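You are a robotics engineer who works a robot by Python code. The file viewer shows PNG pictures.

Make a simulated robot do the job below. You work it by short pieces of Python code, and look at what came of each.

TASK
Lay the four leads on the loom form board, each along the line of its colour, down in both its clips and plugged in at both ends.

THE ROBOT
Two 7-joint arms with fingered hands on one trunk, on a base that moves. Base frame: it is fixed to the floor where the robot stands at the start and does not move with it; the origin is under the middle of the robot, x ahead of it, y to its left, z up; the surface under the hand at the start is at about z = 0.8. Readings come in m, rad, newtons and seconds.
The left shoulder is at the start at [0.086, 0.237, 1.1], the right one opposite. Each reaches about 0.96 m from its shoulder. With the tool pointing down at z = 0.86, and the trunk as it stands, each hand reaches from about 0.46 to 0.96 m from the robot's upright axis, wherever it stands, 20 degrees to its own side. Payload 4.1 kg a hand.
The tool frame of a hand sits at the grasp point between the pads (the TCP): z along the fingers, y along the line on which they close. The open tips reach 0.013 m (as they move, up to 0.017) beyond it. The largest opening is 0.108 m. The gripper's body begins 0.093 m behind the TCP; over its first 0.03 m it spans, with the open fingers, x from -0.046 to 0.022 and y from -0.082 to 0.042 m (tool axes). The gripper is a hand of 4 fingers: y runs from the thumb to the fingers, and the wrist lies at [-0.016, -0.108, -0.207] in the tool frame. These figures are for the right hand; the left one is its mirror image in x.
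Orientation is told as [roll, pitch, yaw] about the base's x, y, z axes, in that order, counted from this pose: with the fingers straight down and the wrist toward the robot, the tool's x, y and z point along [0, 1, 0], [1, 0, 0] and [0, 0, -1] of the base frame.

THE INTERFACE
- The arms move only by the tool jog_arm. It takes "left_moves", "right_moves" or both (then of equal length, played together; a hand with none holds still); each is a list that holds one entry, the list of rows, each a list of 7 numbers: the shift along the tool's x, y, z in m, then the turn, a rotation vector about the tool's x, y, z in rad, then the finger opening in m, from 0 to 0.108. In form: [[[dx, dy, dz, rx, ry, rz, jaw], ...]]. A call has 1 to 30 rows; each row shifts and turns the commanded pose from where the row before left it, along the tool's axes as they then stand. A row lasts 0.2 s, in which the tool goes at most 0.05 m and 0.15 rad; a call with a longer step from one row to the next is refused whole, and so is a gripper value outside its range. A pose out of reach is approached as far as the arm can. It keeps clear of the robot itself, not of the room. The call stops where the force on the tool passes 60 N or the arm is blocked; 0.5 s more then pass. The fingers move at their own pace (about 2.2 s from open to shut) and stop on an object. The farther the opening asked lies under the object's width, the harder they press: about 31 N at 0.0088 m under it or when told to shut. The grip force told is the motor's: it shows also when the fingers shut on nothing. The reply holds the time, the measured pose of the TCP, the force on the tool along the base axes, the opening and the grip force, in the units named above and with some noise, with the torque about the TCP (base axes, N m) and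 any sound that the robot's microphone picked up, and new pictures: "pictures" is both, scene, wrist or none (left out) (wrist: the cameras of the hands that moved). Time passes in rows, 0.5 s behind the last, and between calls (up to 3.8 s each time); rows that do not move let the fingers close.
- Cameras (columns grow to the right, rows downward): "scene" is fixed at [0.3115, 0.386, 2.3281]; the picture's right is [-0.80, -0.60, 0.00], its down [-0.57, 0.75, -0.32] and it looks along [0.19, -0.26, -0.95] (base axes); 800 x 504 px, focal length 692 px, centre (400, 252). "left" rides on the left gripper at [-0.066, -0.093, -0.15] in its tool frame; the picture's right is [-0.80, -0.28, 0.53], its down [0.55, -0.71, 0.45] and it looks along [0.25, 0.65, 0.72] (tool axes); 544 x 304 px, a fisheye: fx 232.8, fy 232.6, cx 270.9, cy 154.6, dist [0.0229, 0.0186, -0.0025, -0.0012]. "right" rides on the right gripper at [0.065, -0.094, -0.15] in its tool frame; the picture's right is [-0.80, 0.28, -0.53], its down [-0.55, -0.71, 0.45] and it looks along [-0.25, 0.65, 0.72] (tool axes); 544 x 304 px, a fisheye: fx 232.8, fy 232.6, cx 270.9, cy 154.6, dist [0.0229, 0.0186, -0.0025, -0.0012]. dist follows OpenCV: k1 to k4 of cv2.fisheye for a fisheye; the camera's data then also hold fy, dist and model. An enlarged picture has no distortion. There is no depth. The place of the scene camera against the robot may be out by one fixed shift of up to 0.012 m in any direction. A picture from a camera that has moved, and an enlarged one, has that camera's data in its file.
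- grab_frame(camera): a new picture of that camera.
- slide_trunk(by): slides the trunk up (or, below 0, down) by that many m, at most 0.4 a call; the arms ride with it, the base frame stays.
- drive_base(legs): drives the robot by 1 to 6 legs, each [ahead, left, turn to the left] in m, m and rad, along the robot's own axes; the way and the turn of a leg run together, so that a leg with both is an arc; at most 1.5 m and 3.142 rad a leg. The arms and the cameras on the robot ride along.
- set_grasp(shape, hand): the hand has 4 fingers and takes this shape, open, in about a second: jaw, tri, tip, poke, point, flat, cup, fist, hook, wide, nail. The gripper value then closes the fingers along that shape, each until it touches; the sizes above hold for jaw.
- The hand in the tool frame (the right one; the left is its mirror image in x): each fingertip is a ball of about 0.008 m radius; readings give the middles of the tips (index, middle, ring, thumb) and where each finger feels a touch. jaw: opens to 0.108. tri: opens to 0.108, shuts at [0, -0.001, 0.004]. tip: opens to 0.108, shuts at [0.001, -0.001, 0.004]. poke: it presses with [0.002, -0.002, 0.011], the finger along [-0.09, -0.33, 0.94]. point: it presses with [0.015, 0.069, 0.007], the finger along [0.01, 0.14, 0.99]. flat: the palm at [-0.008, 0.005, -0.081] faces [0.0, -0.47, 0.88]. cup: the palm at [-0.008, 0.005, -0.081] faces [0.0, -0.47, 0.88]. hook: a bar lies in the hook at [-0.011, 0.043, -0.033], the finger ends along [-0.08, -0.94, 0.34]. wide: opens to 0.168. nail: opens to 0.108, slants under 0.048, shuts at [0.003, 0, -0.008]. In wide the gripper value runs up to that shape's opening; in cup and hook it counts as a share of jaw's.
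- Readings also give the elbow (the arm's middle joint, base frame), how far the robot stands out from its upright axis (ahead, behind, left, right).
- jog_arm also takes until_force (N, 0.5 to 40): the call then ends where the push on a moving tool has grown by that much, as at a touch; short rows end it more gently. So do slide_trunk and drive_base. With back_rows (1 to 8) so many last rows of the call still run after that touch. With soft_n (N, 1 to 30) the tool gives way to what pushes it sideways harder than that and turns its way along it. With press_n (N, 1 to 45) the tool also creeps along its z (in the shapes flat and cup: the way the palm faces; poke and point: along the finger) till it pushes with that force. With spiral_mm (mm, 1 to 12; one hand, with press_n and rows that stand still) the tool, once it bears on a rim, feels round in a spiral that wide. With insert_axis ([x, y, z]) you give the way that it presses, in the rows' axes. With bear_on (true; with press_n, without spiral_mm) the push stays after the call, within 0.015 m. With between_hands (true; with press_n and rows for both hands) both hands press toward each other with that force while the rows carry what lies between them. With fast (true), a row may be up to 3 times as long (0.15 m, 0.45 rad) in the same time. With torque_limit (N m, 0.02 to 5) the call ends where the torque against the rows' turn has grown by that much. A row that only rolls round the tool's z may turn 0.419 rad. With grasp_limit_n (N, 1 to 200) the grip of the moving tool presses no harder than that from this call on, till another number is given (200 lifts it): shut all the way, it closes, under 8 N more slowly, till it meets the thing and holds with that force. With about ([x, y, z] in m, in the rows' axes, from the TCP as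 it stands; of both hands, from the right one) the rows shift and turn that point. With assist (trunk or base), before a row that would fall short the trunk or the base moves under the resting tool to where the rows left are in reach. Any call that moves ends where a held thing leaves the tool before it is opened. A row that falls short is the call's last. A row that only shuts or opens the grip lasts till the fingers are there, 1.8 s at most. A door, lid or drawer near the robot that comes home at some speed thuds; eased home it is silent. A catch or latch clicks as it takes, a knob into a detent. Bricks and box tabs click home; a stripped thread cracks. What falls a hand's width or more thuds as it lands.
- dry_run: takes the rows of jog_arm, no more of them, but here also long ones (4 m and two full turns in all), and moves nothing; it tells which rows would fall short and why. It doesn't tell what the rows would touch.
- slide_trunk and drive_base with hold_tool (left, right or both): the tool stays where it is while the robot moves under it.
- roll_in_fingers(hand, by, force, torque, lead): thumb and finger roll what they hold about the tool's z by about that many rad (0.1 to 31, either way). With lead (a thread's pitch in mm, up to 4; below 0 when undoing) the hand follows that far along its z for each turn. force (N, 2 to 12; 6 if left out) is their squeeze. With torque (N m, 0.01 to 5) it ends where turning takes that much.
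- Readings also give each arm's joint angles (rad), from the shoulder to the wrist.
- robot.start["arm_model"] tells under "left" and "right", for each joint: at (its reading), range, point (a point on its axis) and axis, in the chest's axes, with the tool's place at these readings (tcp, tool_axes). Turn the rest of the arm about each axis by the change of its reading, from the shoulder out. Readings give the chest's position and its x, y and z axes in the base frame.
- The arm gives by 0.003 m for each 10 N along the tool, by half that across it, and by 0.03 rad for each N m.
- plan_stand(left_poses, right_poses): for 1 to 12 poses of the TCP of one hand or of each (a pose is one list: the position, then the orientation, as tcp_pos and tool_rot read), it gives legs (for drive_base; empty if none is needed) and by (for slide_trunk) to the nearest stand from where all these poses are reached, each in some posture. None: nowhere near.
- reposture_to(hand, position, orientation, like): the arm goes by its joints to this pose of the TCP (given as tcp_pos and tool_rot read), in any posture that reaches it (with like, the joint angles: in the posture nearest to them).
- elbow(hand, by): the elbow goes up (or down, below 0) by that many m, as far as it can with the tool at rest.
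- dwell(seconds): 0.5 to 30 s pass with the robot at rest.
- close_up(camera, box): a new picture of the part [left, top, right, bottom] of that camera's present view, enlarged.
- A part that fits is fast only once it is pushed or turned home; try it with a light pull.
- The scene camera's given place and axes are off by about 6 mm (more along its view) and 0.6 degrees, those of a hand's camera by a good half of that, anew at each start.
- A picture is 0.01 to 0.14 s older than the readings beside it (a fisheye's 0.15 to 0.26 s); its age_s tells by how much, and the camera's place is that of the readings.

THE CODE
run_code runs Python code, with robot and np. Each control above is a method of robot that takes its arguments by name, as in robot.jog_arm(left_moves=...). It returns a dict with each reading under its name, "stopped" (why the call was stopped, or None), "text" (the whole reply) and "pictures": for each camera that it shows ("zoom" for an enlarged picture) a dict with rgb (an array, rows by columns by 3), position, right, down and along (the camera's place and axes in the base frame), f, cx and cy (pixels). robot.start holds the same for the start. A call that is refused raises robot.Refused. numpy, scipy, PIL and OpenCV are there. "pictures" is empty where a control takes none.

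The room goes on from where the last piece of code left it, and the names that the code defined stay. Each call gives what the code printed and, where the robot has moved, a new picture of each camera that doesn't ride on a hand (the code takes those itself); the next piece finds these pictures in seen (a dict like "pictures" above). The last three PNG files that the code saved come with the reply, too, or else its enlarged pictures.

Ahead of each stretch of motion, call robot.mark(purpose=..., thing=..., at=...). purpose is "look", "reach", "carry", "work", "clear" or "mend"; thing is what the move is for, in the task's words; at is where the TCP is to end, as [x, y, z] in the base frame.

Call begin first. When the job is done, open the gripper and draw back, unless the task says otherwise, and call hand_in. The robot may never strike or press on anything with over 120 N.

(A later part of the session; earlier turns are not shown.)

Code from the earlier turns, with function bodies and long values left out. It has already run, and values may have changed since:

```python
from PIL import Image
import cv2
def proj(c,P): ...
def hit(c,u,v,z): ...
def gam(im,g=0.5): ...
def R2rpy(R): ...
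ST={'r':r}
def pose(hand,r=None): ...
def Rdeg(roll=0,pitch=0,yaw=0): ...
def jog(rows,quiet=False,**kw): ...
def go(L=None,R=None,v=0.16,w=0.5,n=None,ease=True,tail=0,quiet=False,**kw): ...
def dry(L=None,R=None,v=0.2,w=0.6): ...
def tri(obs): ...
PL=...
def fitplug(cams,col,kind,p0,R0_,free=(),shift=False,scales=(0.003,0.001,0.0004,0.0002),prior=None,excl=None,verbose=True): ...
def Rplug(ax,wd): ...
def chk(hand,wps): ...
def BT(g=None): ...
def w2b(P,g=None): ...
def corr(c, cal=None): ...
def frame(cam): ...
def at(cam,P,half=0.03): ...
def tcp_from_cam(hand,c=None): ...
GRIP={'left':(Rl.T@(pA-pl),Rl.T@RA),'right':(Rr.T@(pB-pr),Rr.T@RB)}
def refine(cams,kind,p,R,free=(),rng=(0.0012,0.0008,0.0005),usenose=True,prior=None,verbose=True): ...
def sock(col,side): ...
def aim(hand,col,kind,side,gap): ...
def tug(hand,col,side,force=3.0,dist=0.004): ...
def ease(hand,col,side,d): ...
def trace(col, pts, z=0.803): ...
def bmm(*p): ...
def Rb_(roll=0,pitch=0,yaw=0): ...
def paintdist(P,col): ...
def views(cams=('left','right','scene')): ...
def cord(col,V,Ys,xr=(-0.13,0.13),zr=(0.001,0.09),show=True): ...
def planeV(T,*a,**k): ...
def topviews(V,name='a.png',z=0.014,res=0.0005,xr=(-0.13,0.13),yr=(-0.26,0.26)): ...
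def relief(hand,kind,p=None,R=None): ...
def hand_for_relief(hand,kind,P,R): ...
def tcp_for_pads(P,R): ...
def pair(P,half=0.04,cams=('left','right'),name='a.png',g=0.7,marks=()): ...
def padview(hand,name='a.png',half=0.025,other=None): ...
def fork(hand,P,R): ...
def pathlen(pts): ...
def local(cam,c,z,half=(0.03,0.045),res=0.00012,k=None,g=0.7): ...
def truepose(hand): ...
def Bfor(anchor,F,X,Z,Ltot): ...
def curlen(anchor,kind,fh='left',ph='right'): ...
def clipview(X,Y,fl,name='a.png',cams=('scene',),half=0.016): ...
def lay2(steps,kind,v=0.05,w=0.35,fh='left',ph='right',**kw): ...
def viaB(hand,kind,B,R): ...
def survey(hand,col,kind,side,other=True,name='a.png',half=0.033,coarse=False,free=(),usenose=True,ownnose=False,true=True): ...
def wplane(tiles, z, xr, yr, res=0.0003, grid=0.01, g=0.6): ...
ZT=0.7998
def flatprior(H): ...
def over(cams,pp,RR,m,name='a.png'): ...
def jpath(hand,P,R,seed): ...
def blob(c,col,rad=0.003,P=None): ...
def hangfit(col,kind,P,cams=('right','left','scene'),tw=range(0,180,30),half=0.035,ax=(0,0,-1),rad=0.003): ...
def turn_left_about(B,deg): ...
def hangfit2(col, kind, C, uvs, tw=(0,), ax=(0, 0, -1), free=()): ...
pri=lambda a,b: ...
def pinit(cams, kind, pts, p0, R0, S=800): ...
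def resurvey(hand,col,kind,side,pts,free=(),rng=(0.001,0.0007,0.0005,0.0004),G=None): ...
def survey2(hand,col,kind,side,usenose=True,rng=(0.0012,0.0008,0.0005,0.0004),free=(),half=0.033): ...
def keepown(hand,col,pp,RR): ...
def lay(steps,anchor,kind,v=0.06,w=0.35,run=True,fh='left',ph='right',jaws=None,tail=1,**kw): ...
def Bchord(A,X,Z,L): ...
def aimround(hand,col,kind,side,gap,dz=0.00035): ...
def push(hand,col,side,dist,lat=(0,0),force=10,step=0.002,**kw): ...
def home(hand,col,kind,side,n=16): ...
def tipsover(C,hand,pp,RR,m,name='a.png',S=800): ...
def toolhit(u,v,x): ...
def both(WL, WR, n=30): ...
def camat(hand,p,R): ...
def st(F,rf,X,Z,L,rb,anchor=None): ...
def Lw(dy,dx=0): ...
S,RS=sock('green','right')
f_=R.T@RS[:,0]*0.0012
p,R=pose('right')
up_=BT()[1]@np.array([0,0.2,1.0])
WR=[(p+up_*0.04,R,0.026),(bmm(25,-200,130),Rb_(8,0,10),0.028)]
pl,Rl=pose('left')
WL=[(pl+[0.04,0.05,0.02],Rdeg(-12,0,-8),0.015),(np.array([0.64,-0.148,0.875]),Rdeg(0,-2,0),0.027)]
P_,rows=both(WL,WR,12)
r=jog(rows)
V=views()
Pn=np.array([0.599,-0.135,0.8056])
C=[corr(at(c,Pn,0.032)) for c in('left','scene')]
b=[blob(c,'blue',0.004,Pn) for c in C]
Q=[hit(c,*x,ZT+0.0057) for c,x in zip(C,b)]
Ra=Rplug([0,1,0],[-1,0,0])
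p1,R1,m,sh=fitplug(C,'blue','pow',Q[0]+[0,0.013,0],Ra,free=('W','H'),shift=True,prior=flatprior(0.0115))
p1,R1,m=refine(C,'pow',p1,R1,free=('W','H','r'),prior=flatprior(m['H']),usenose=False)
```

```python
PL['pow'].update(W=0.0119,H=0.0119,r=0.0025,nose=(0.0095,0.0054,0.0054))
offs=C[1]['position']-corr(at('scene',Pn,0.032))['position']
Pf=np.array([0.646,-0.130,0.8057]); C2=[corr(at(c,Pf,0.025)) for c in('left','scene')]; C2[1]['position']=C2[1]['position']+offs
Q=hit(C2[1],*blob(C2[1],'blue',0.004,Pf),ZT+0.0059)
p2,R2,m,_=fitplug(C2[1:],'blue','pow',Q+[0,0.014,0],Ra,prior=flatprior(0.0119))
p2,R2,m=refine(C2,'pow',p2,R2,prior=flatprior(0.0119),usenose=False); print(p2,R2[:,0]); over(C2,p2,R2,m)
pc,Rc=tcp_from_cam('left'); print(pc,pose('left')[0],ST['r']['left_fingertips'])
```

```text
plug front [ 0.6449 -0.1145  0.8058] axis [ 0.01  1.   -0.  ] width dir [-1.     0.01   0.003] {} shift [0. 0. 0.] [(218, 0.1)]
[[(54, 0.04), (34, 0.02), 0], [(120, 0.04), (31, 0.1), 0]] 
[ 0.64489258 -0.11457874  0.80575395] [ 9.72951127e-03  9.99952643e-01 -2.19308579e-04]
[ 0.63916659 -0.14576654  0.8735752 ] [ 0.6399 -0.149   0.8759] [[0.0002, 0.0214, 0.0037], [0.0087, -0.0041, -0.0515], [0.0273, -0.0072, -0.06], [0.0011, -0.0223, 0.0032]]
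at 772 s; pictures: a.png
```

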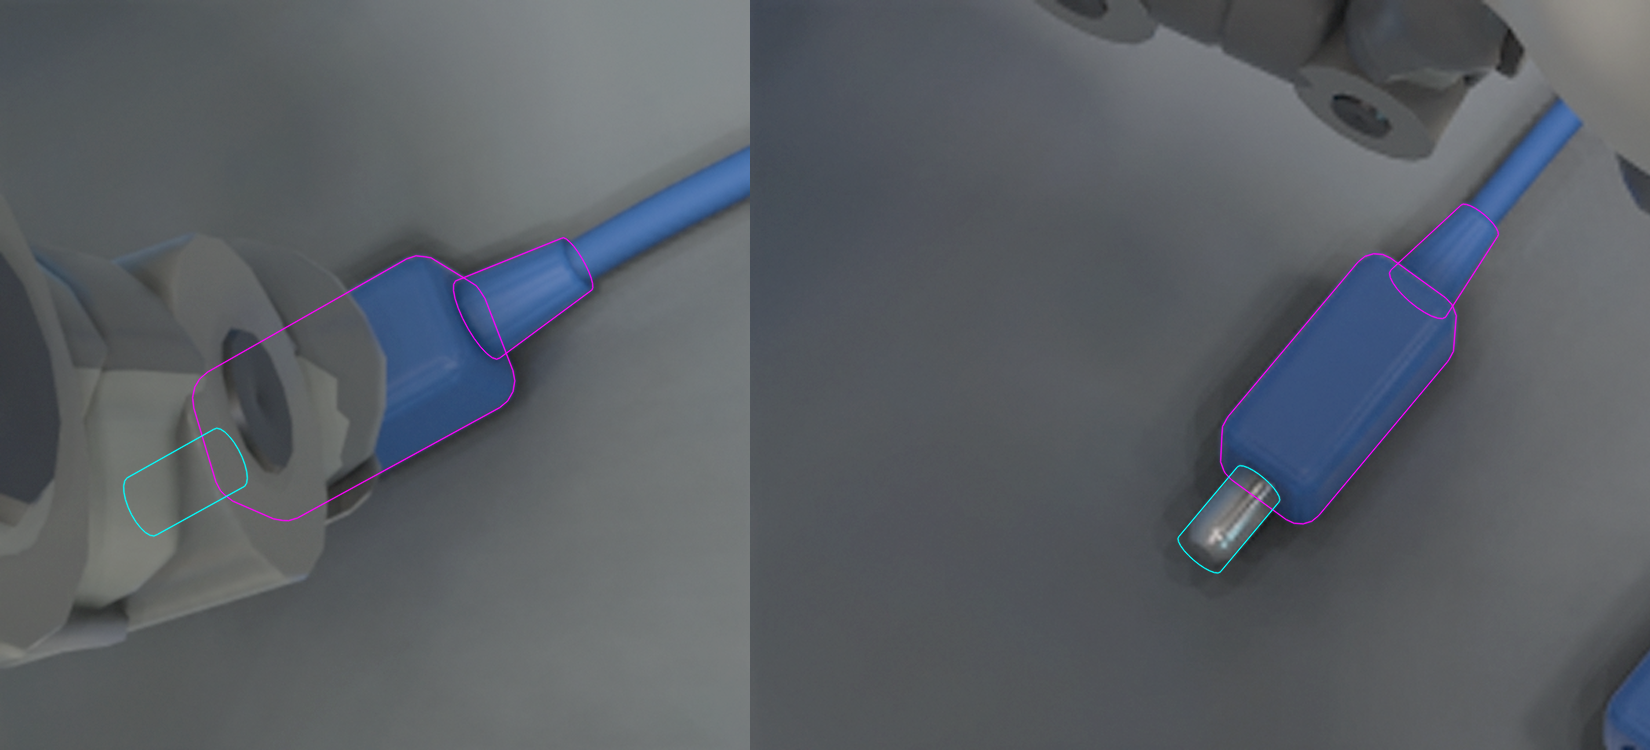

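```python
p,R=pose('left'); Rg=Rdeg(0,-1,-0.6); T=np.array([0.6452,-0.1283,0.8195])+(p-pc)
r=go(L=[(T+[0,-0.002,0.02],Rg,0.026),(T,Rg,0.026)],v=0.07,quiet=True)
r=jog({'left':[[0,0,0.002,0,0,0,0.026]]*5},until_force=2.5)
c0=at('left',p2-[0,0.013,0],0.04); c=corr(c0); pc,Rc=tcp_from_cam('left',c0)
p3,R3,m=refine([c],'pow',p2,R2,prior=flatprior(0.0119),usenose=False,rng=(0.003,0.002,0.0015,0.001,0.0005))
tipsover([c],'left',p3,R3,m)
```

```text
t=775.0 stopped=stopped in row 5 (left hand): the force on the tool changed by as much as was asked; the commanded pose now lies on the row's line, as far along as the tool got
 l p=[ 0.6464 -0.1304  0.815 ] rpy=[-0.2 -1.3 -0.5] F=[-0.3, -0.1, 1.6] w=0.0252 g=0.0 q=[ 1.04  0.5  -1.33  0.9   0.73 -0.68  1.  ]
 r p=[ 0.4637 -0.5166  0.9402] rpy=[ 7.9 -0.3  7.8] F=[-0.9, -0.2, 0.2] w=0.0279 g=0.0 q=[ 1.    1.01 -1.07  1.66 -2.16  0.91 -2.28]
  * left_touch: [-, -, -, [-0.0035, -0.025, 0.0135]]
  * left joints allow a turn about the tool's z of: [0.349, -0.698]
  * stops so far: 1
  * stopped in row 5 (left hand): the force on the tool changed by as much as was asked; the commanded pose now lies on the row's line, as far along as the tool got
[[(87, 0.07), (35, 0.03), 0]] 
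pinch point in tool mm [-2.2 -1.6  6.3] width in tool [ 0.006 -1.    -0.022] axis in tool [1.    0.006 0.001]
at 775 s; pictures: scene, a.png
```

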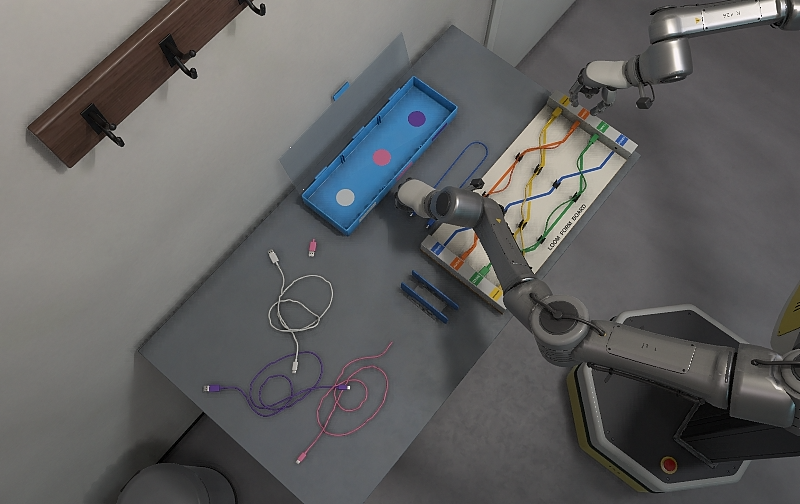

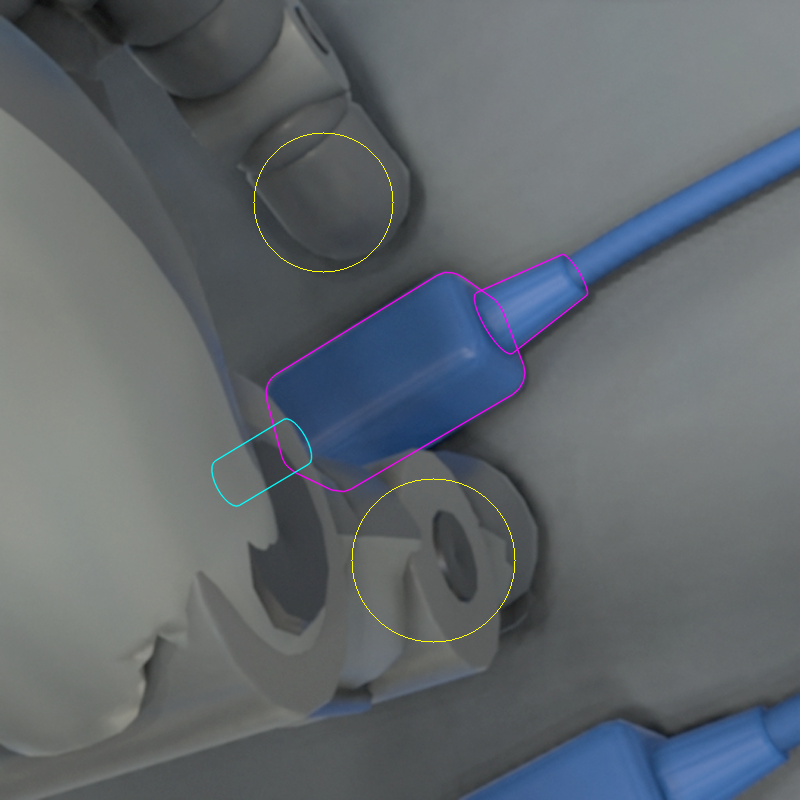

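```python
r=jog({'left':[[0,0,0,0,0,0,0.0]]*3},press_n=3.5,grasp_limit_n=17)
print(r['left_fingertips'])
robot.mark(purpose='carry',thing='blue lead',at=[0.643,-0.135,0.85])
r=jog({'left':[[0,0,-0.005,0,0,0,0.0],[0,0,-0.01,0,0,0,0.0],[0,0,-0.01,0,0,0,0.0],[0,0,-0.008,0,0,0,0.0]]})
print(r['left_fingertips'])
p,R=pose('left'); c0=at('left',p,0.04); Image.fromarray(cv2.resize(gam(c0['rgb'],0.7),(750,750))).save('a.png')
for top in[(0.60,-0.16,1.40),(0.57,-0.15,1.42)]:
    WL=[((0.635,-0.16,1.0),Rdeg(0,-2,0),0.0),((0.62,-0.17,1.25),Rdeg(0,-2,0),0.0),(top,Rdeg(0,-2,0),0.0)]
    chk('left',WL); dry(L=WL)
```

```text
t=777.5 stopped=None
 l p=[ 0.6466 -0.131   0.8134] rpy=[ 0.1 -1.1 -0.5] F=[0.9, -0.9, 3.8] w=0.0066 g=16.6 q=[ 1.05  0.49 -1.33  0.89  0.74 -0.68  0.99]
 r p=[ 0.4635 -0.5168  0.9403] rpy=[ 7.9 -0.3  7.8] F=[-0.7, 0.1, -0.2] w=0.0279 g=0.0 q=[ 1.    1.01 -1.07  1.65 -2.16  0.91 -2.28]
  * left_touch: [[-0.0007, 0.0069, 0.0054], -, -, [-0.0014, -0.0076, 0.0027]]
  * left joints allow a turn about the tool's z of: [0.349, -0.698]
  * stops so far: 1
[[-0.0016, 0.0095, 0.0043], [0.0091, -0.0021, -0.0632], [0.0282, -0.0046, -0.0711], [-0.0017, -0.0122, 0.0034]]
t=778.8 stopped=None
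 l p=[ 0.6454 -0.13    0.8445] rpy=[ 0.2 -1.1 -0.5] F=[-0.5, 0.4, -0.2] w=0.0066 g=16.9 q=[ 1.06  0.55 -1.3   1.01  0.73 -0.76  1.  ]
 r p=[ 0.4636 -0.5166  0.9403] rpy=[ 7.9 -0.3  7.8] F=[0.0, 0.4, -1.0] w=0.0279 g=0.0 q=[ 1.    1.01 -1.07  1.66 -2.16  0.91 -2.28]
  * left_touch: [[-0.0013, 0.0062, 0.0034], -, -, [-0.0004, -0.005, 0.0026]]
  * left joints allow a turn about the tool's z of: [0.349, -0.873]
  * stops so far: 1
[[-0.0016, 0.0095, 0.0043], [0.0091, -0.0021, -0.0632], [0.0282, -0.0046, -0.0711], [-0.0017, -0.0122, 0.0034]]
left min elbow z 1.140 max err 0.0001 min margin 0.48 q [ 1.78  0.78 -1.04  1.19  1.25 -1.53  0.78]
every row is in reach
left fingertips at the last pose, as now bent (base frame): [[0.609, -0.16, 1.397], [0.595, -0.15, 1.463], [0.592, -0.131, 1.471], [0.587, -0.16, 1.397]]
left min elbow z 1.140 max err 0.0001 min margin 0.42 q [ 1.79  0.85 -1.01  1.31  1.28 -1.59  0.82]
every row is in reach
left fingertips at the last pose, as now bent (base frame): [[0.579, -0.15, 1.416], [0.565, -0.139, 1.483], [0.561, -0.12, 1.491], [0.557, -0.15, 1.417]]
at 779 s; pictures: scene, a.png
```

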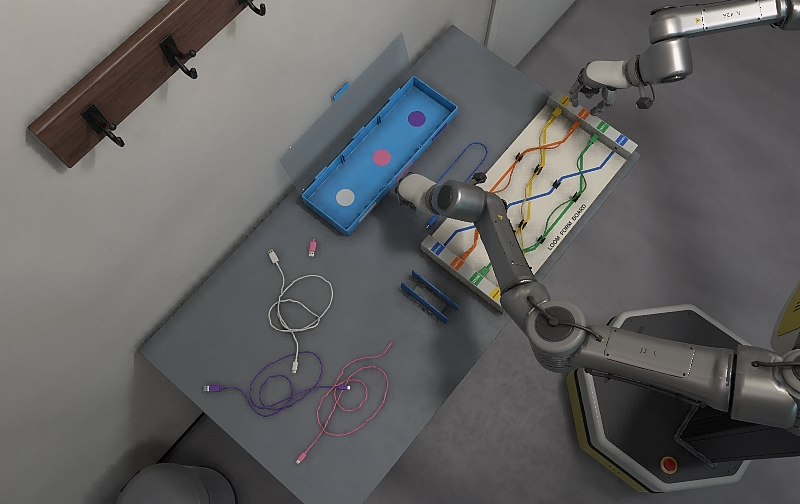

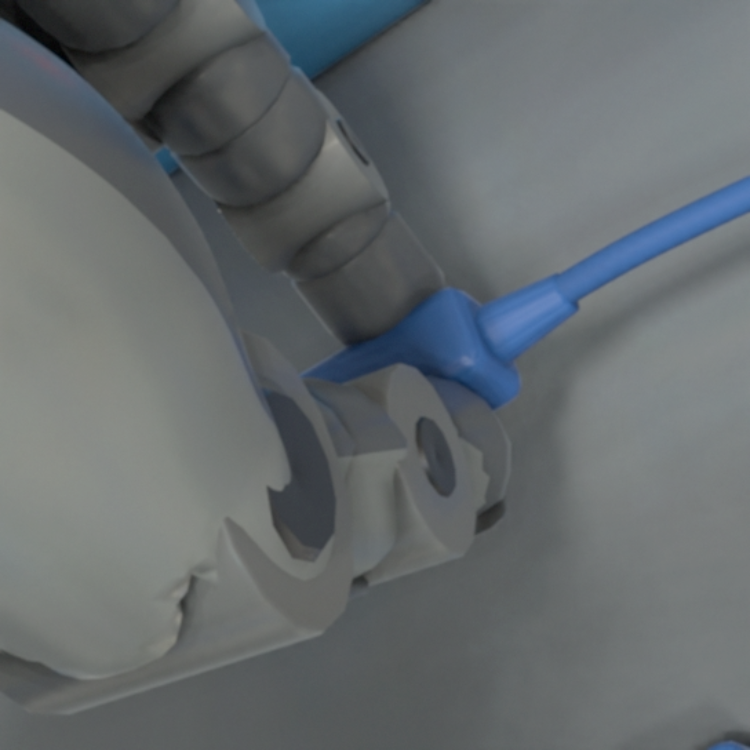

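```python
R0d=Rdeg(0,-1,0)
WL=[((0.638,-0.15,1.02),R0d,0.0),((0.628,-0.15,1.25),R0d,0.0),((0.60,-0.14,1.365),R0d,0.0),((0.54,-0.12,1.45),Rdeg(0,0,2),0.0)]
WR=[((0.47,-0.50,0.97),Rdeg(22,0,7),0.028),((0.485,-0.44,1.0),Rdeg(48,0,4),0.028),((0.50,-0.38,1.01),Rdeg(62,0,3),0.028),((0.515,-0.30,1.015),Rdeg(72,0,2),0.028)]
chk('left',WL); chk('right',WR+[((0.53,-0.2,0.995),Rdeg(72,0,0))])
P_,rows=both(WL,WR,27)
for h in rows: rows[h]+=[[0,0,0,0,0,0,rows[h][-1][6]]]*2
d_=robot.dry_run(left_moves=[rows['left']],right_moves=[rows['right']])['text']; print(d_)
if d_.startswith('every row'):
    robot.mark(purpose='carry',thing='blue lead',at=[0.54,-0.12,1.45])
    r=jog(rows)
    f=frame('right'); Image.fromarray(cv2.resize(gam(f['rgb'],0.7),None,fx=2.5,fy=2.5,interpolation=cv2.INTER_CUBIC)).save('b.png')
    f=frame('left'); Image.fromarray(cv2.resize(gam(f['rgb'],0.7),None,fx=2.5,fy=2.5,interpolation=cv2.INTER_CUBIC)).save('c.png')
```

```text
left min elbow z 1.140 max err 0.0001 min margin 0.33 q [ 1.83  0.91 -1.    1.33  1.35 -1.67  0.82]
right min elbow z 1.043 max err 0.0001 min margin 0.22 q [ 0.83  0.34 -0.85  1.09 -1.42  0.24 -2.68]
every row is in reach
left fingertips at the last pose, as now bent (base frame): [[0.549, -0.119, 1.446], [0.537, -0.11, 1.513], [0.533, -0.091, 1.521], [0.527, -0.12, 1.447]]
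right fingertips at the last pose, as now bent (base frame): [[0.537, -0.295, 1.015], [0.513, -0.351, 1.023], [0.509, -0.365, 1.009], [0.492, -0.298, 1.014]]
t=785.8 stopped=None
 l p=[ 0.5404 -0.1204  1.4499] rpy=[-0.1  0.   1.7] F=[0.4, -0.9, 0.0] w=0.0070 g=17.3 q=[ 1.83  0.93 -1.    1.36  1.35 -1.68  0.83]
 r p=[ 0.5155 -0.2998  1.0162] rpy=[71.7 -0.2  1.9] F=[-0.9, 0.0, -0.1] w=0.0283 g=0.1 q=[ 0.73  0.53 -0.75  1.28 -1.35  0.38 -2.74]
  * left_touch: [[-0.0008, 0.0054, 0.0039], -, -, [-0.0006, -0.0059, 0.0029]]
  * left joints allow a turn about the tool's z of: [1.222, -1.396]
  * right joints allow a turn about the tool's z of: [0.0, 0.0]
  * stops so far: 1
at 787 s; pictures: scene, b.png, c.png
```

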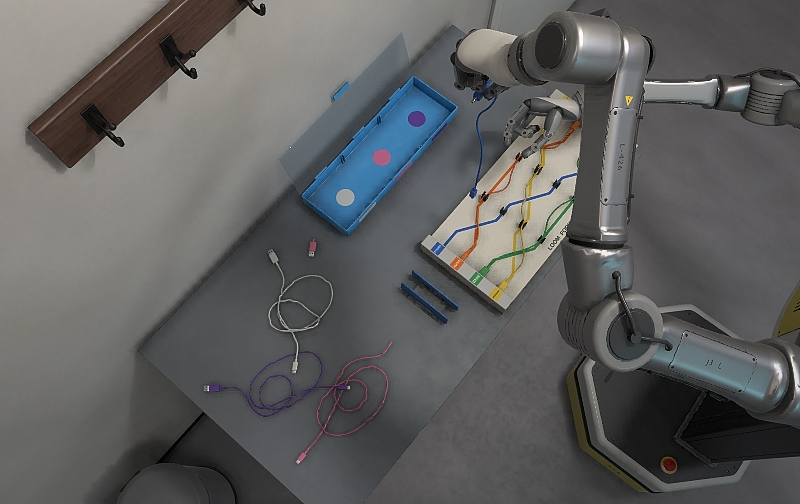

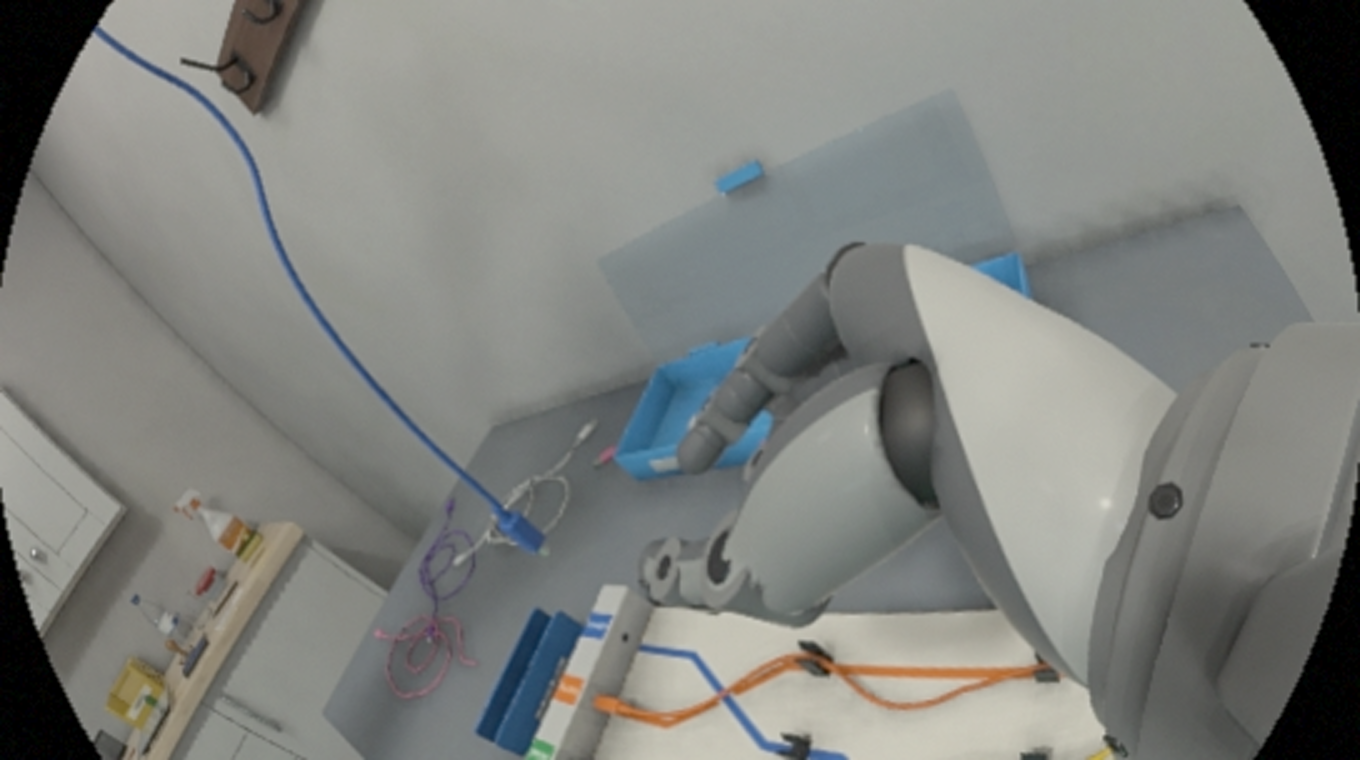

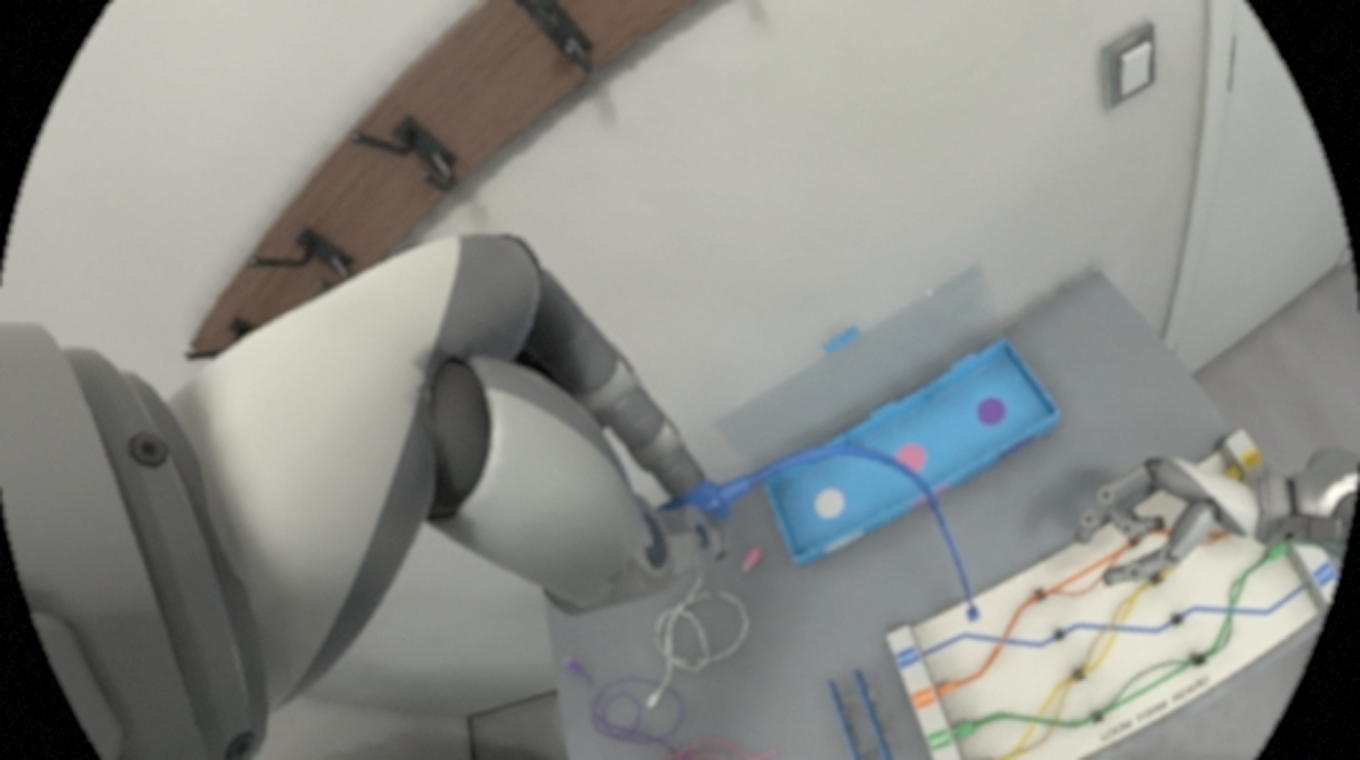

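```python
fr=corr(frame('right')); fl=corr(frame('left'))
P,e=tri([(fr,522/2.5,531/2.5),(fl,973/2.5,613/2.5)]); print(P,e)
pp,RR,C=hangfit('blue','pow',P,cams=('right','left','scene'),half=0.035,tw=(0,30,60),rad=0.004)
```

```text
[ 0.52841397 -0.16963251  0.99645064] [0.004293017732725009, 0.0042930177327250565]
centre [ 0.5331 -0.1881  0.9897] [0.0025 0.0022 0.0003]
front [ 0.5306 -0.1866  0.9755] axis [-0.001  0.075 -0.997] width [ 1.    -0.026 -0.003] twist -1.5
at 790 s; pictures: none, as the robot has not moved
```

```python
P=np.array([0.531,-0.184,0.99])
for i in range(2):
    pp,RR,C=hangfit('blue','pow',P,cams=('right','left','scene'),half=0.035,tw=(0,30,60),rad=0.004)
over(C,pp,RR,PL['pow'],'d.png')
```

```text
centre [ 0.5332 -0.1882  0.9896] [0.0026 0.0022 0.0004]
front [ 0.5306 -0.1865  0.9755] axis [ 0.001  0.077 -0.997] width [ 1.    -0.029 -0.002] twist -1.7
centre [ 0.5332 -0.1882  0.9897] [0.0026 0.0022 0.0004]
front [ 0.5306 -0.1865  0.9755] axis [-0.     0.075 -0.997] width [ 1.    -0.028 -0.003] twist -1.6
at 790 s; pictures: none, as the robot has not moved
```

```python
import os,time; print(os.getcwd(),[(f,os.path.getsize(f),round(time.time()-os.path.getmtime(f))) for f in os.listdir('.') if len(f)<7])
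im=Image.open('d.png'); print(im.size); im.resize((im.size[0]*2//3,im.size[1]*2//3)).save('b.png')
```

```text
/workdir/runs/start0 [('.link', 143360, 0), ('.new', 54, 11), ('a.png', 1568709, 12), ('.mark', 0, 10), ('c.png', 765869, 124), ('.shown', 20480, 123), ('d.png', 1568709, 11), ('l.png', 493194, 13031), ('pics', 172032, 30), ('b.png', 761283, 130)]
(2400, 750)
at 790 s; pictures: b.png
```

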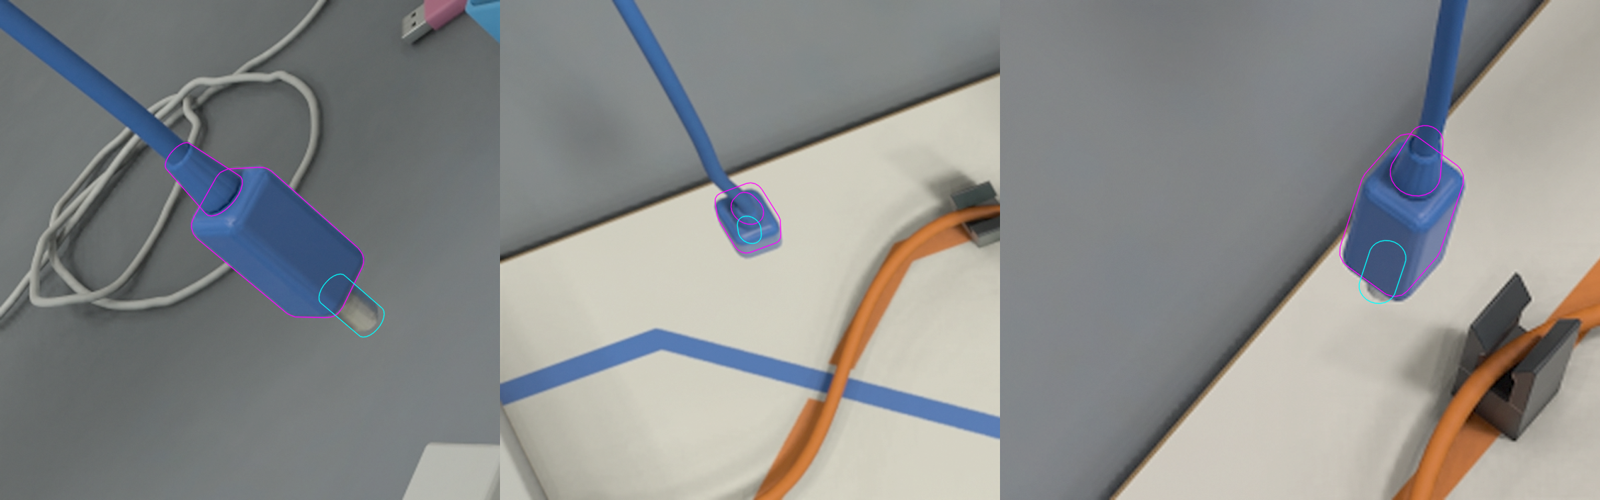

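```python
a=np.array([0.0,0.04,-1.0]); a/=np.linalg.norm(a); y=np.array([1,-0.02,0]); y=y-a*(y@a); y/=np.linalg.norm(y); n=-np.cross(a,y); print(n)
l=np.radians(14); Rr=np.c_[-np.cos(l)*a+np.sin(l)*n,y,np.sin(l)*a+np.cos(l)*n]; print(np.linalg.det(Rr),np.degrees(R2rpy(Rr)))
G=pp-RR[:,0]*0.0155; pc,Rc=tcp_from_cam('right'); p,R=pose('right'); Pt=G-Rr@np.array([0.0005,-0.001,0.003])+(p-pc)*0.7
W=[(Pt-Rr@[0,0,0.04],Rr,0.028),(Pt,Rr,0.026)]; chk('right',W); d_=dry(R=W)
if d_['text'].startswith('every'):
    robot.mark(purpose='reach',thing='blue lead, second plug',at=[float(x) for x in Pt])
    r=go(R=W,v=0.08,tail=2)
    pp,RR,C=hangfit('blue','pow',G,cams=('right','left'),half=0.032,tw=(0,),rad=0.004)
    pc,Rc,t=tipsover(C,'right',pp,RR,PL['pow'])
```

```text
[0.01998003 0.9990015  0.03996006]
0.9999999999999998 [ 7.82901533e+01  4.57542717e-02 -1.14393303e+00]
right min elbow z 0.996 max err 0.0020 min margin 0.05 q [ 0.68  0.13 -0.53  1.01 -1.45  0.37 -2.95]
every row is in reach
right fingertips at the last pose, as now bent (base frame): [[0.553, -0.187, 0.989], [0.526, -0.243, 0.991], [0.522, -0.255, 0.975], [0.508, -0.188, 0.988]]
t=792.4 stopped=None
 l p=[ 0.5387 -0.1172  1.4491] rpy=[-0.2 -0.1  1.9] F=[0.3, -0.5, -0.1] w=0.0060 g=17.1 q=[ 1.83  0.93 -1.    1.36  1.35 -1.68  0.83]
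 r p=[ 0.5298 -0.1905  0.9888] rpy=[78.6 -0.1 -1.1] F=[0.7, -0.9, 0.0] w=0.0269 g=0.1 q=[ 0.71  0.2  -0.67  1.04 -1.29  0.28 -2.98]
  * left_touch: [[-0.0002, 0.005, 0.0044], -, -, [-0.0016, -0.0073, 0.0029]]
  * right joints allow a turn about the tool's z of: [0.0, 0.0]
  * stops so far: 1
centre [ 0.5342 -0.1875  0.987 ] [0.0028 0.0028]
front [ 0.5316 -0.1857  0.973 ] axis [-0.028  0.021 -0.999] width [ 1.    -0.005 -0.028] twist -0.3
pinch point in tool mm [-0.8  0.7  3.3] width in tool [-0.025  1.     0.018] axis in tool [-0.976 -0.028  0.214]
at 792 s; pictures: scene, a.png
```

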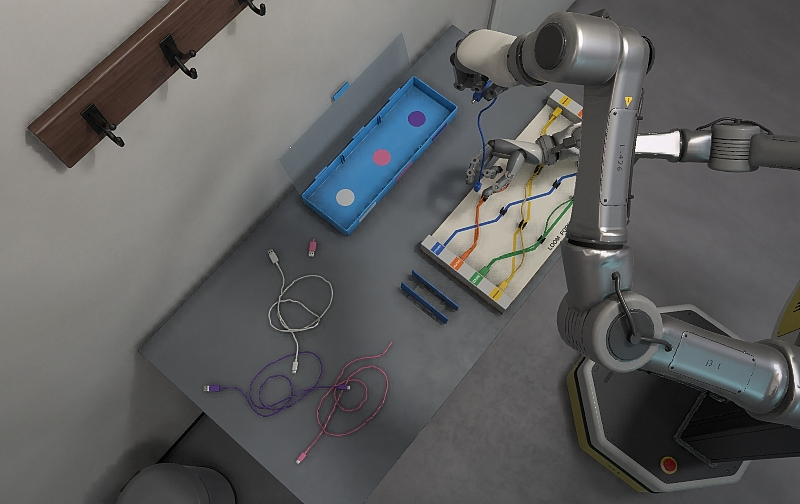

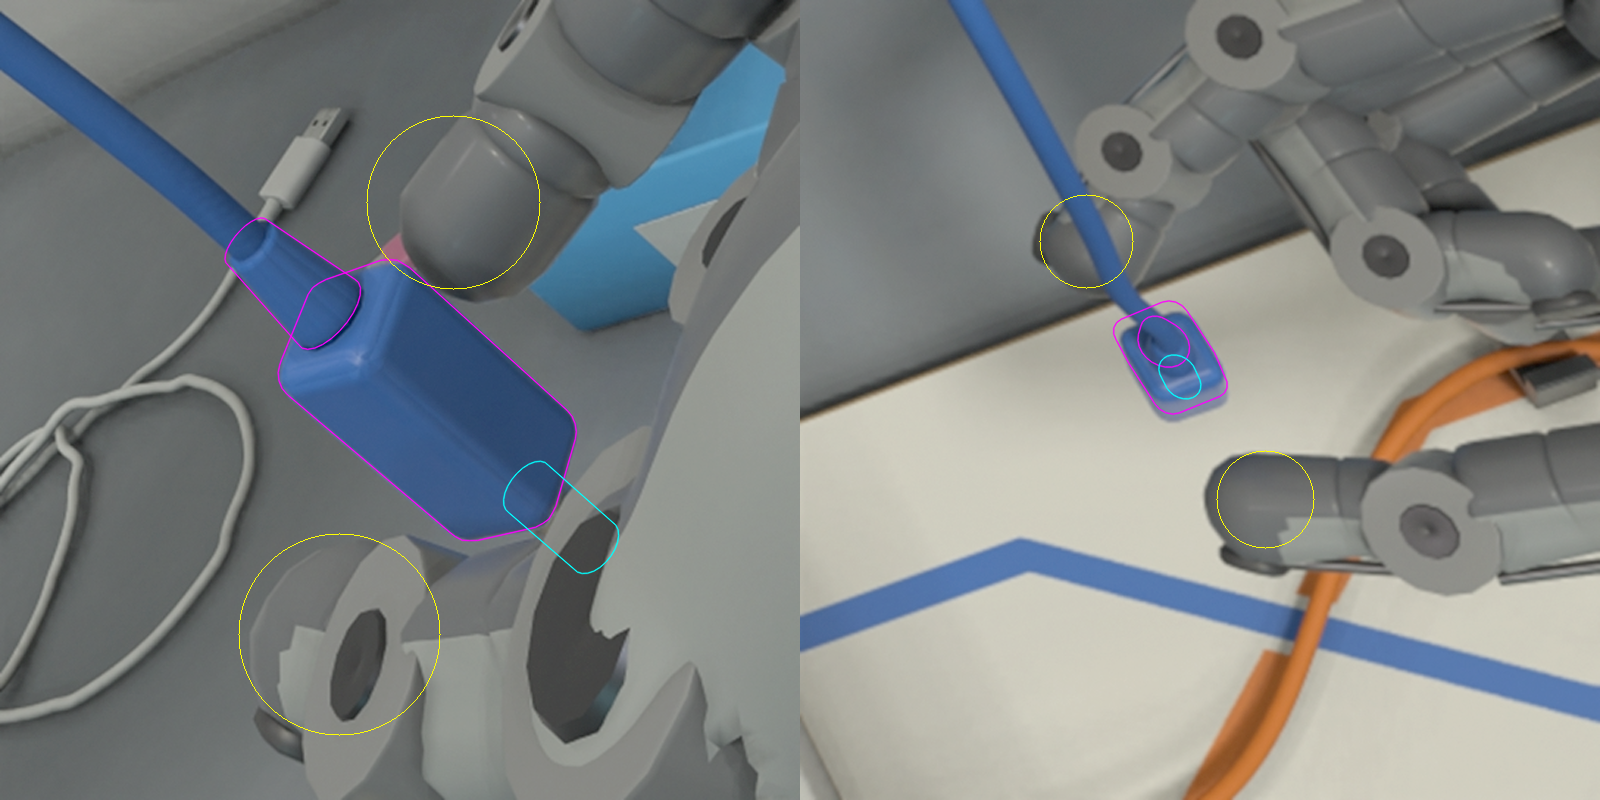

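```python
GRIP['right']=(Rc.T@(pp-pc),Rc.T@RR)
r=jog({'right':[[0,0,0,0,0,0,0.0]]*2},grasp_limit_n=18); print(r['right_fingertips'])
# left grip from its own camera
c0=at('left',pose('left')[0],0.035); c=corr(c0); pl,Rl=tcp_from_cam('left',c0)
pw,Rw,m=refine([c],'pow',pl+Rl@[0.0135,-0.001,0.0065],Rl@Rplug([1,0,-0.08],[0,1,0]),usenose=False,rng=(0.002,0.0015,0.001,0.0006))
tipsover([c],'left',pw,Rw,m); GRIP['left']=(Rl.T@(pw-pl),Rl.T@Rw); print(GRIP['left'])
S,RS=sock('blue','left'); PhL,RhL=aimround('left','blue','pow','left',0.009); print(w2b(PhL)*1e3,np.degrees(R2rpy(RhL)))
for B,rp in[((180,-205,160),(15,0,11)),((175,-200,170),(14,0,13)),((165,-205,165),(15,0,10))]:
    Pr=bmm(*B); Rr=Rb_(*rp); cm=camat('right',Pr,Rr)
    print(B,'cam',(w2b(cm['position'])*1e3).round(),'uv',proj(cm,S).round(),'chord',np.linalg.norm(relief('right','pow',Pr,Rr)-relief('left','pow',PhL,RhL)).round(3))
    chk('right',[((0.56,-0.36,1.0),Rdeg(45,0,4)),(Pr,Rr)])
```

```text
t=794.3 stopped=None
 l p=[ 0.5387 -0.1173  1.4491] rpy=[-0.2 -0.1  1.9] F=[-0.2, 0.2, 0.1] w=0.0060 g=17.4 q=[ 1.83  0.93 -1.    1.36  1.35 -1.68  0.83]
 r p=[ 0.5305 -0.1903  0.9895] rpy=[78.6 -0.1 -1.1] F=[0.3, 0.0, 0.4] w=0.0081 g=17.9 q=[ 0.71  0.2  -0.67  1.04 -1.29  0.28 -2.99]
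  * left_touch: [[-0.001, 0.005, 0.0036], -, -, [-0.001, -0.0071, 0.0029]]
  * right_touch: [[0.0007, 0.0057, 0.0037], -, -, [0.0014, -0.0061, 0.0028]]
  * right joints allow a turn about the tool's z of: [0.0, 0.0]
  * stops so far: 1
[[0.0014, 0.0107, 0.0039], [-0.009, -0.0037, -0.0601], [-0.0275, -0.0069, -0.0683], [0.0004, -0.0114, 0.0029]]
[[(50, 0.03), (36, 0.01), 0]] 
pinch point in tool mm [-2.3 -0.   7.2] width in tool [-0.064  0.996  0.065] axis in tool [0.998 0.063 0.016]
(array([0.01316472, 0.00096276, 0.00744044]), array([[ 0.99788135, -0.06396821, -0.01186947],
       [ 0.06304958,  0.99581823, -0.066112  ],
       [ 0.0160489 ,  0.06522357,  0.99774161]]))
[ 82.67661812 201.88305826  24.67778144] [0.9214071  0.         1.33997036]
(180, -205, 160) cam [  84. -199.  322.] uv [ 16. 122.] chord 0.406
right min elbow z 1.007 max err 0.0104 min margin 0.05 q [ 1.14  0.75 -1.06  0.87 -1.61  0.78 -2.95]
(175, -200, 170) cam [  78. -194.  332.] uv [ 25. 116.] chord 0.404
right min elbow z 1.007 max err 0.0128 min margin 0.05 q [ 1.16  0.76 -1.07  0.9  -1.6   0.79 -2.95]
(165, -205, 165) cam [  69. -197.  327.] uv [ 21. 122.] chord 0.405
right min elbow z 1.007 max err 0.0004 min margin 0.05 q [ 1.12  0.79 -1.03  0.98 -1.69  0.8  -2.88]
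at 795 s; pictures: scene, a.png
```

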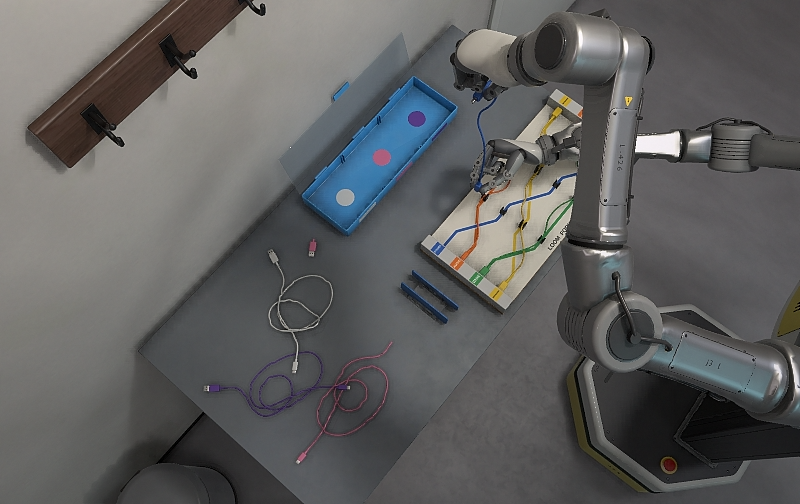

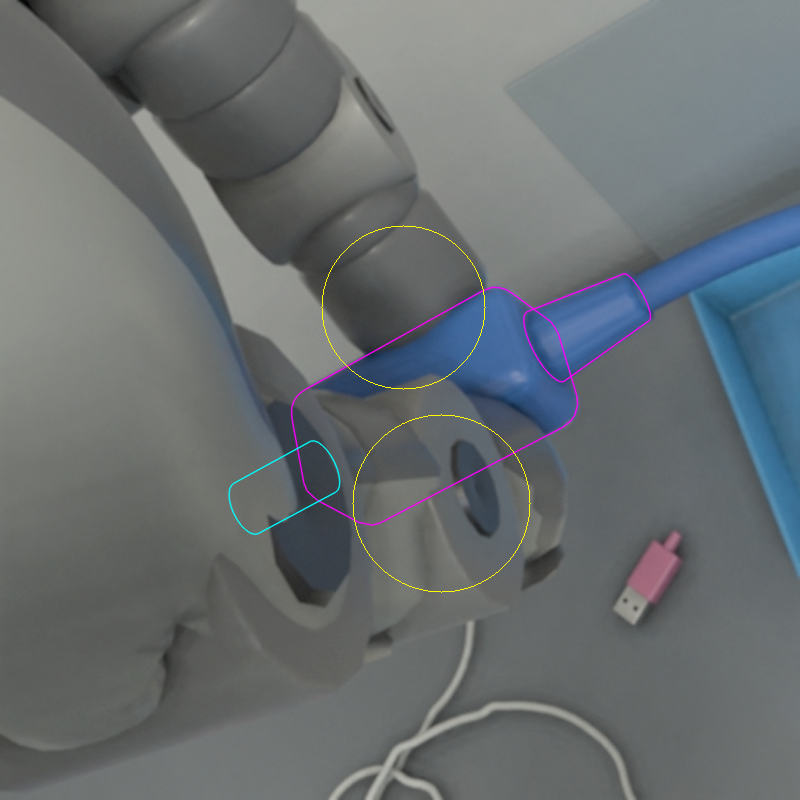

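```python
PR1=bmm(160,-218,170); RR1=Rb_(17,0,8); cm=camat('right',PR1,RR1); print((w2b(cm['position'])*1e3).round(),proj(cm,S).round(),np.linalg.norm(relief('right','pow',PR1,RR1)-relief('left','pow',PhL,RhL)).round(3))
WL=[((0.538,-0.112,1.30),RhL,0.0),((0.537,-0.112,1.10),RhL,0.0),(PhL+[0,-0.003,0.06],RhL,0.0),(PhL,RhL,0.0)]
WR=[((0.535,-0.36,1.0),Rdeg(52,0,0),0.0),((0.565,-0.50,1.0),Rdeg(28,0,3),0.0),(PR1+[0,0,0.002],RR1,0.0),(PR1,RR1,0.0)]
chk('left',WL); chk('right',WR)
P_,rows=both(WL,WR,27); print([round(float(np.linalg.norm(relief('left','pow',a[0],a[1])-relief('right','pow',b[0],b[1]))),3) for a,b in zip(P_['left'],P_['right'])])
for h in rows: rows[h]+=[[0,0,0,0,0,0,0.0]]*2
print(max(np.linalg.norm(q[:3]) for h in rows for q in rows[h]),max(np.linalg.norm(q[3:6]) for h in rows for q in rows[h]))
print(robot.dry_run(left_moves=[rows['left']],right_moves=[rows['right']])['text'])
```

```text
[  65. -212.  333.] [ 21. 131.] 0.418
left min elbow z 1.129 max err 0.0001 min margin 0.34 q [ 0.92  0.77 -1.31  1.5   0.51 -0.96  1.29]
right min elbow z 1.005 max err 0.0004 min margin 0.05 q [ 1.09  0.83 -1.01  1.01 -1.68  0.79 -2.84]
[0.432, 0.421, 0.403, 0.388, 0.375, 0.364, 0.356, 0.349, 0.345, 0.343, 0.344, 0.347, 0.351, 0.355, 0.358, 0.361, 0.364, 0.368, 0.372, 0.377, 0.383, 0.388, 0.394, 0.401, 0.41, 0.416, 0.418]
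0.028172035875442387 0.070397175229951
every row is in reach
left fingertips at the last pose, as now bent (base frame): [[0.547, -0.118, 0.833], [0.534, -0.109, 0.901], [0.531, -0.091, 0.909], [0.525, -0.117, 0.834]]
right fingertips at the last pose, as now bent (base frame): [[0.609, -0.536, 0.978], [0.599, -0.566, 1.04], [0.599, -0.586, 1.042], [0.587, -0.539, 0.979]]
at 795 s; pictures: scene
```

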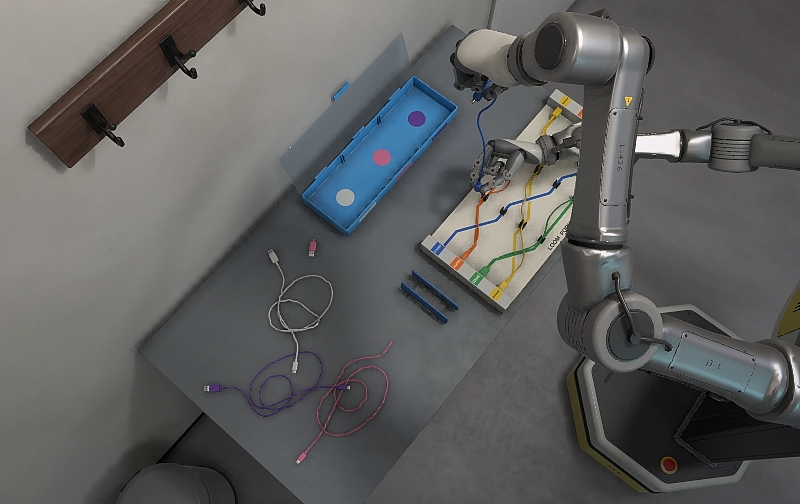

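```python
robot.mark(purpose='carry',thing='blue lead, first plug',at=[float(x) for x in PhL])
r=jog(rows)
if not r['stopped']: pp,RR,e=survey2('left','blue','pow','left',rng=(0.002,0.0015,0.001,0.0006,0.0004))
```

```text
t=802.0 stopped=None
 l p=[ 0.5355 -0.118   0.8377] rpy=[1.  0.1 1.2] F=[-0.2, 0.2, -0.2] w=0.0068 g=17.2 q=[ 0.92  0.78 -1.32  1.52  0.51 -0.97  1.3 ]
 r p=[ 0.5991 -0.5396  0.983 ] rpy=[17.1  0.1  5.7] F=[1.2, -0.6, 0.5] w=0.0074 g=18.1 q=[ 1.13  0.86 -1.11  1.03 -1.62  0.75 -2.82]
  * left_touch: [[-0.0009, 0.0044, 0.0036], -, -, [-0.0006, -0.007, 0.0029]]
  * right_touch: [[0.0013, 0.0063, 0.0041], -, -, [0.0014, -0.0057, 0.0027]]
  * left joints allow a turn about the tool's z of: [0.698, -1.745]
  * right joints allow a turn about the tool's z of: [1.745, 0.0]
  * stops so far: 1
[[(44, 0.08), (35, 0.05), 0], [(86, 0.04), (22, 0.08), (19, 0.06)]] 
tip - socket, board axes (X,Y,Z) mm [-1.8  -9.97  2.24] turn about X,Y,Z deg [2.7 2.7 2.1]
at 802 s; pictures: scene, a.png
```

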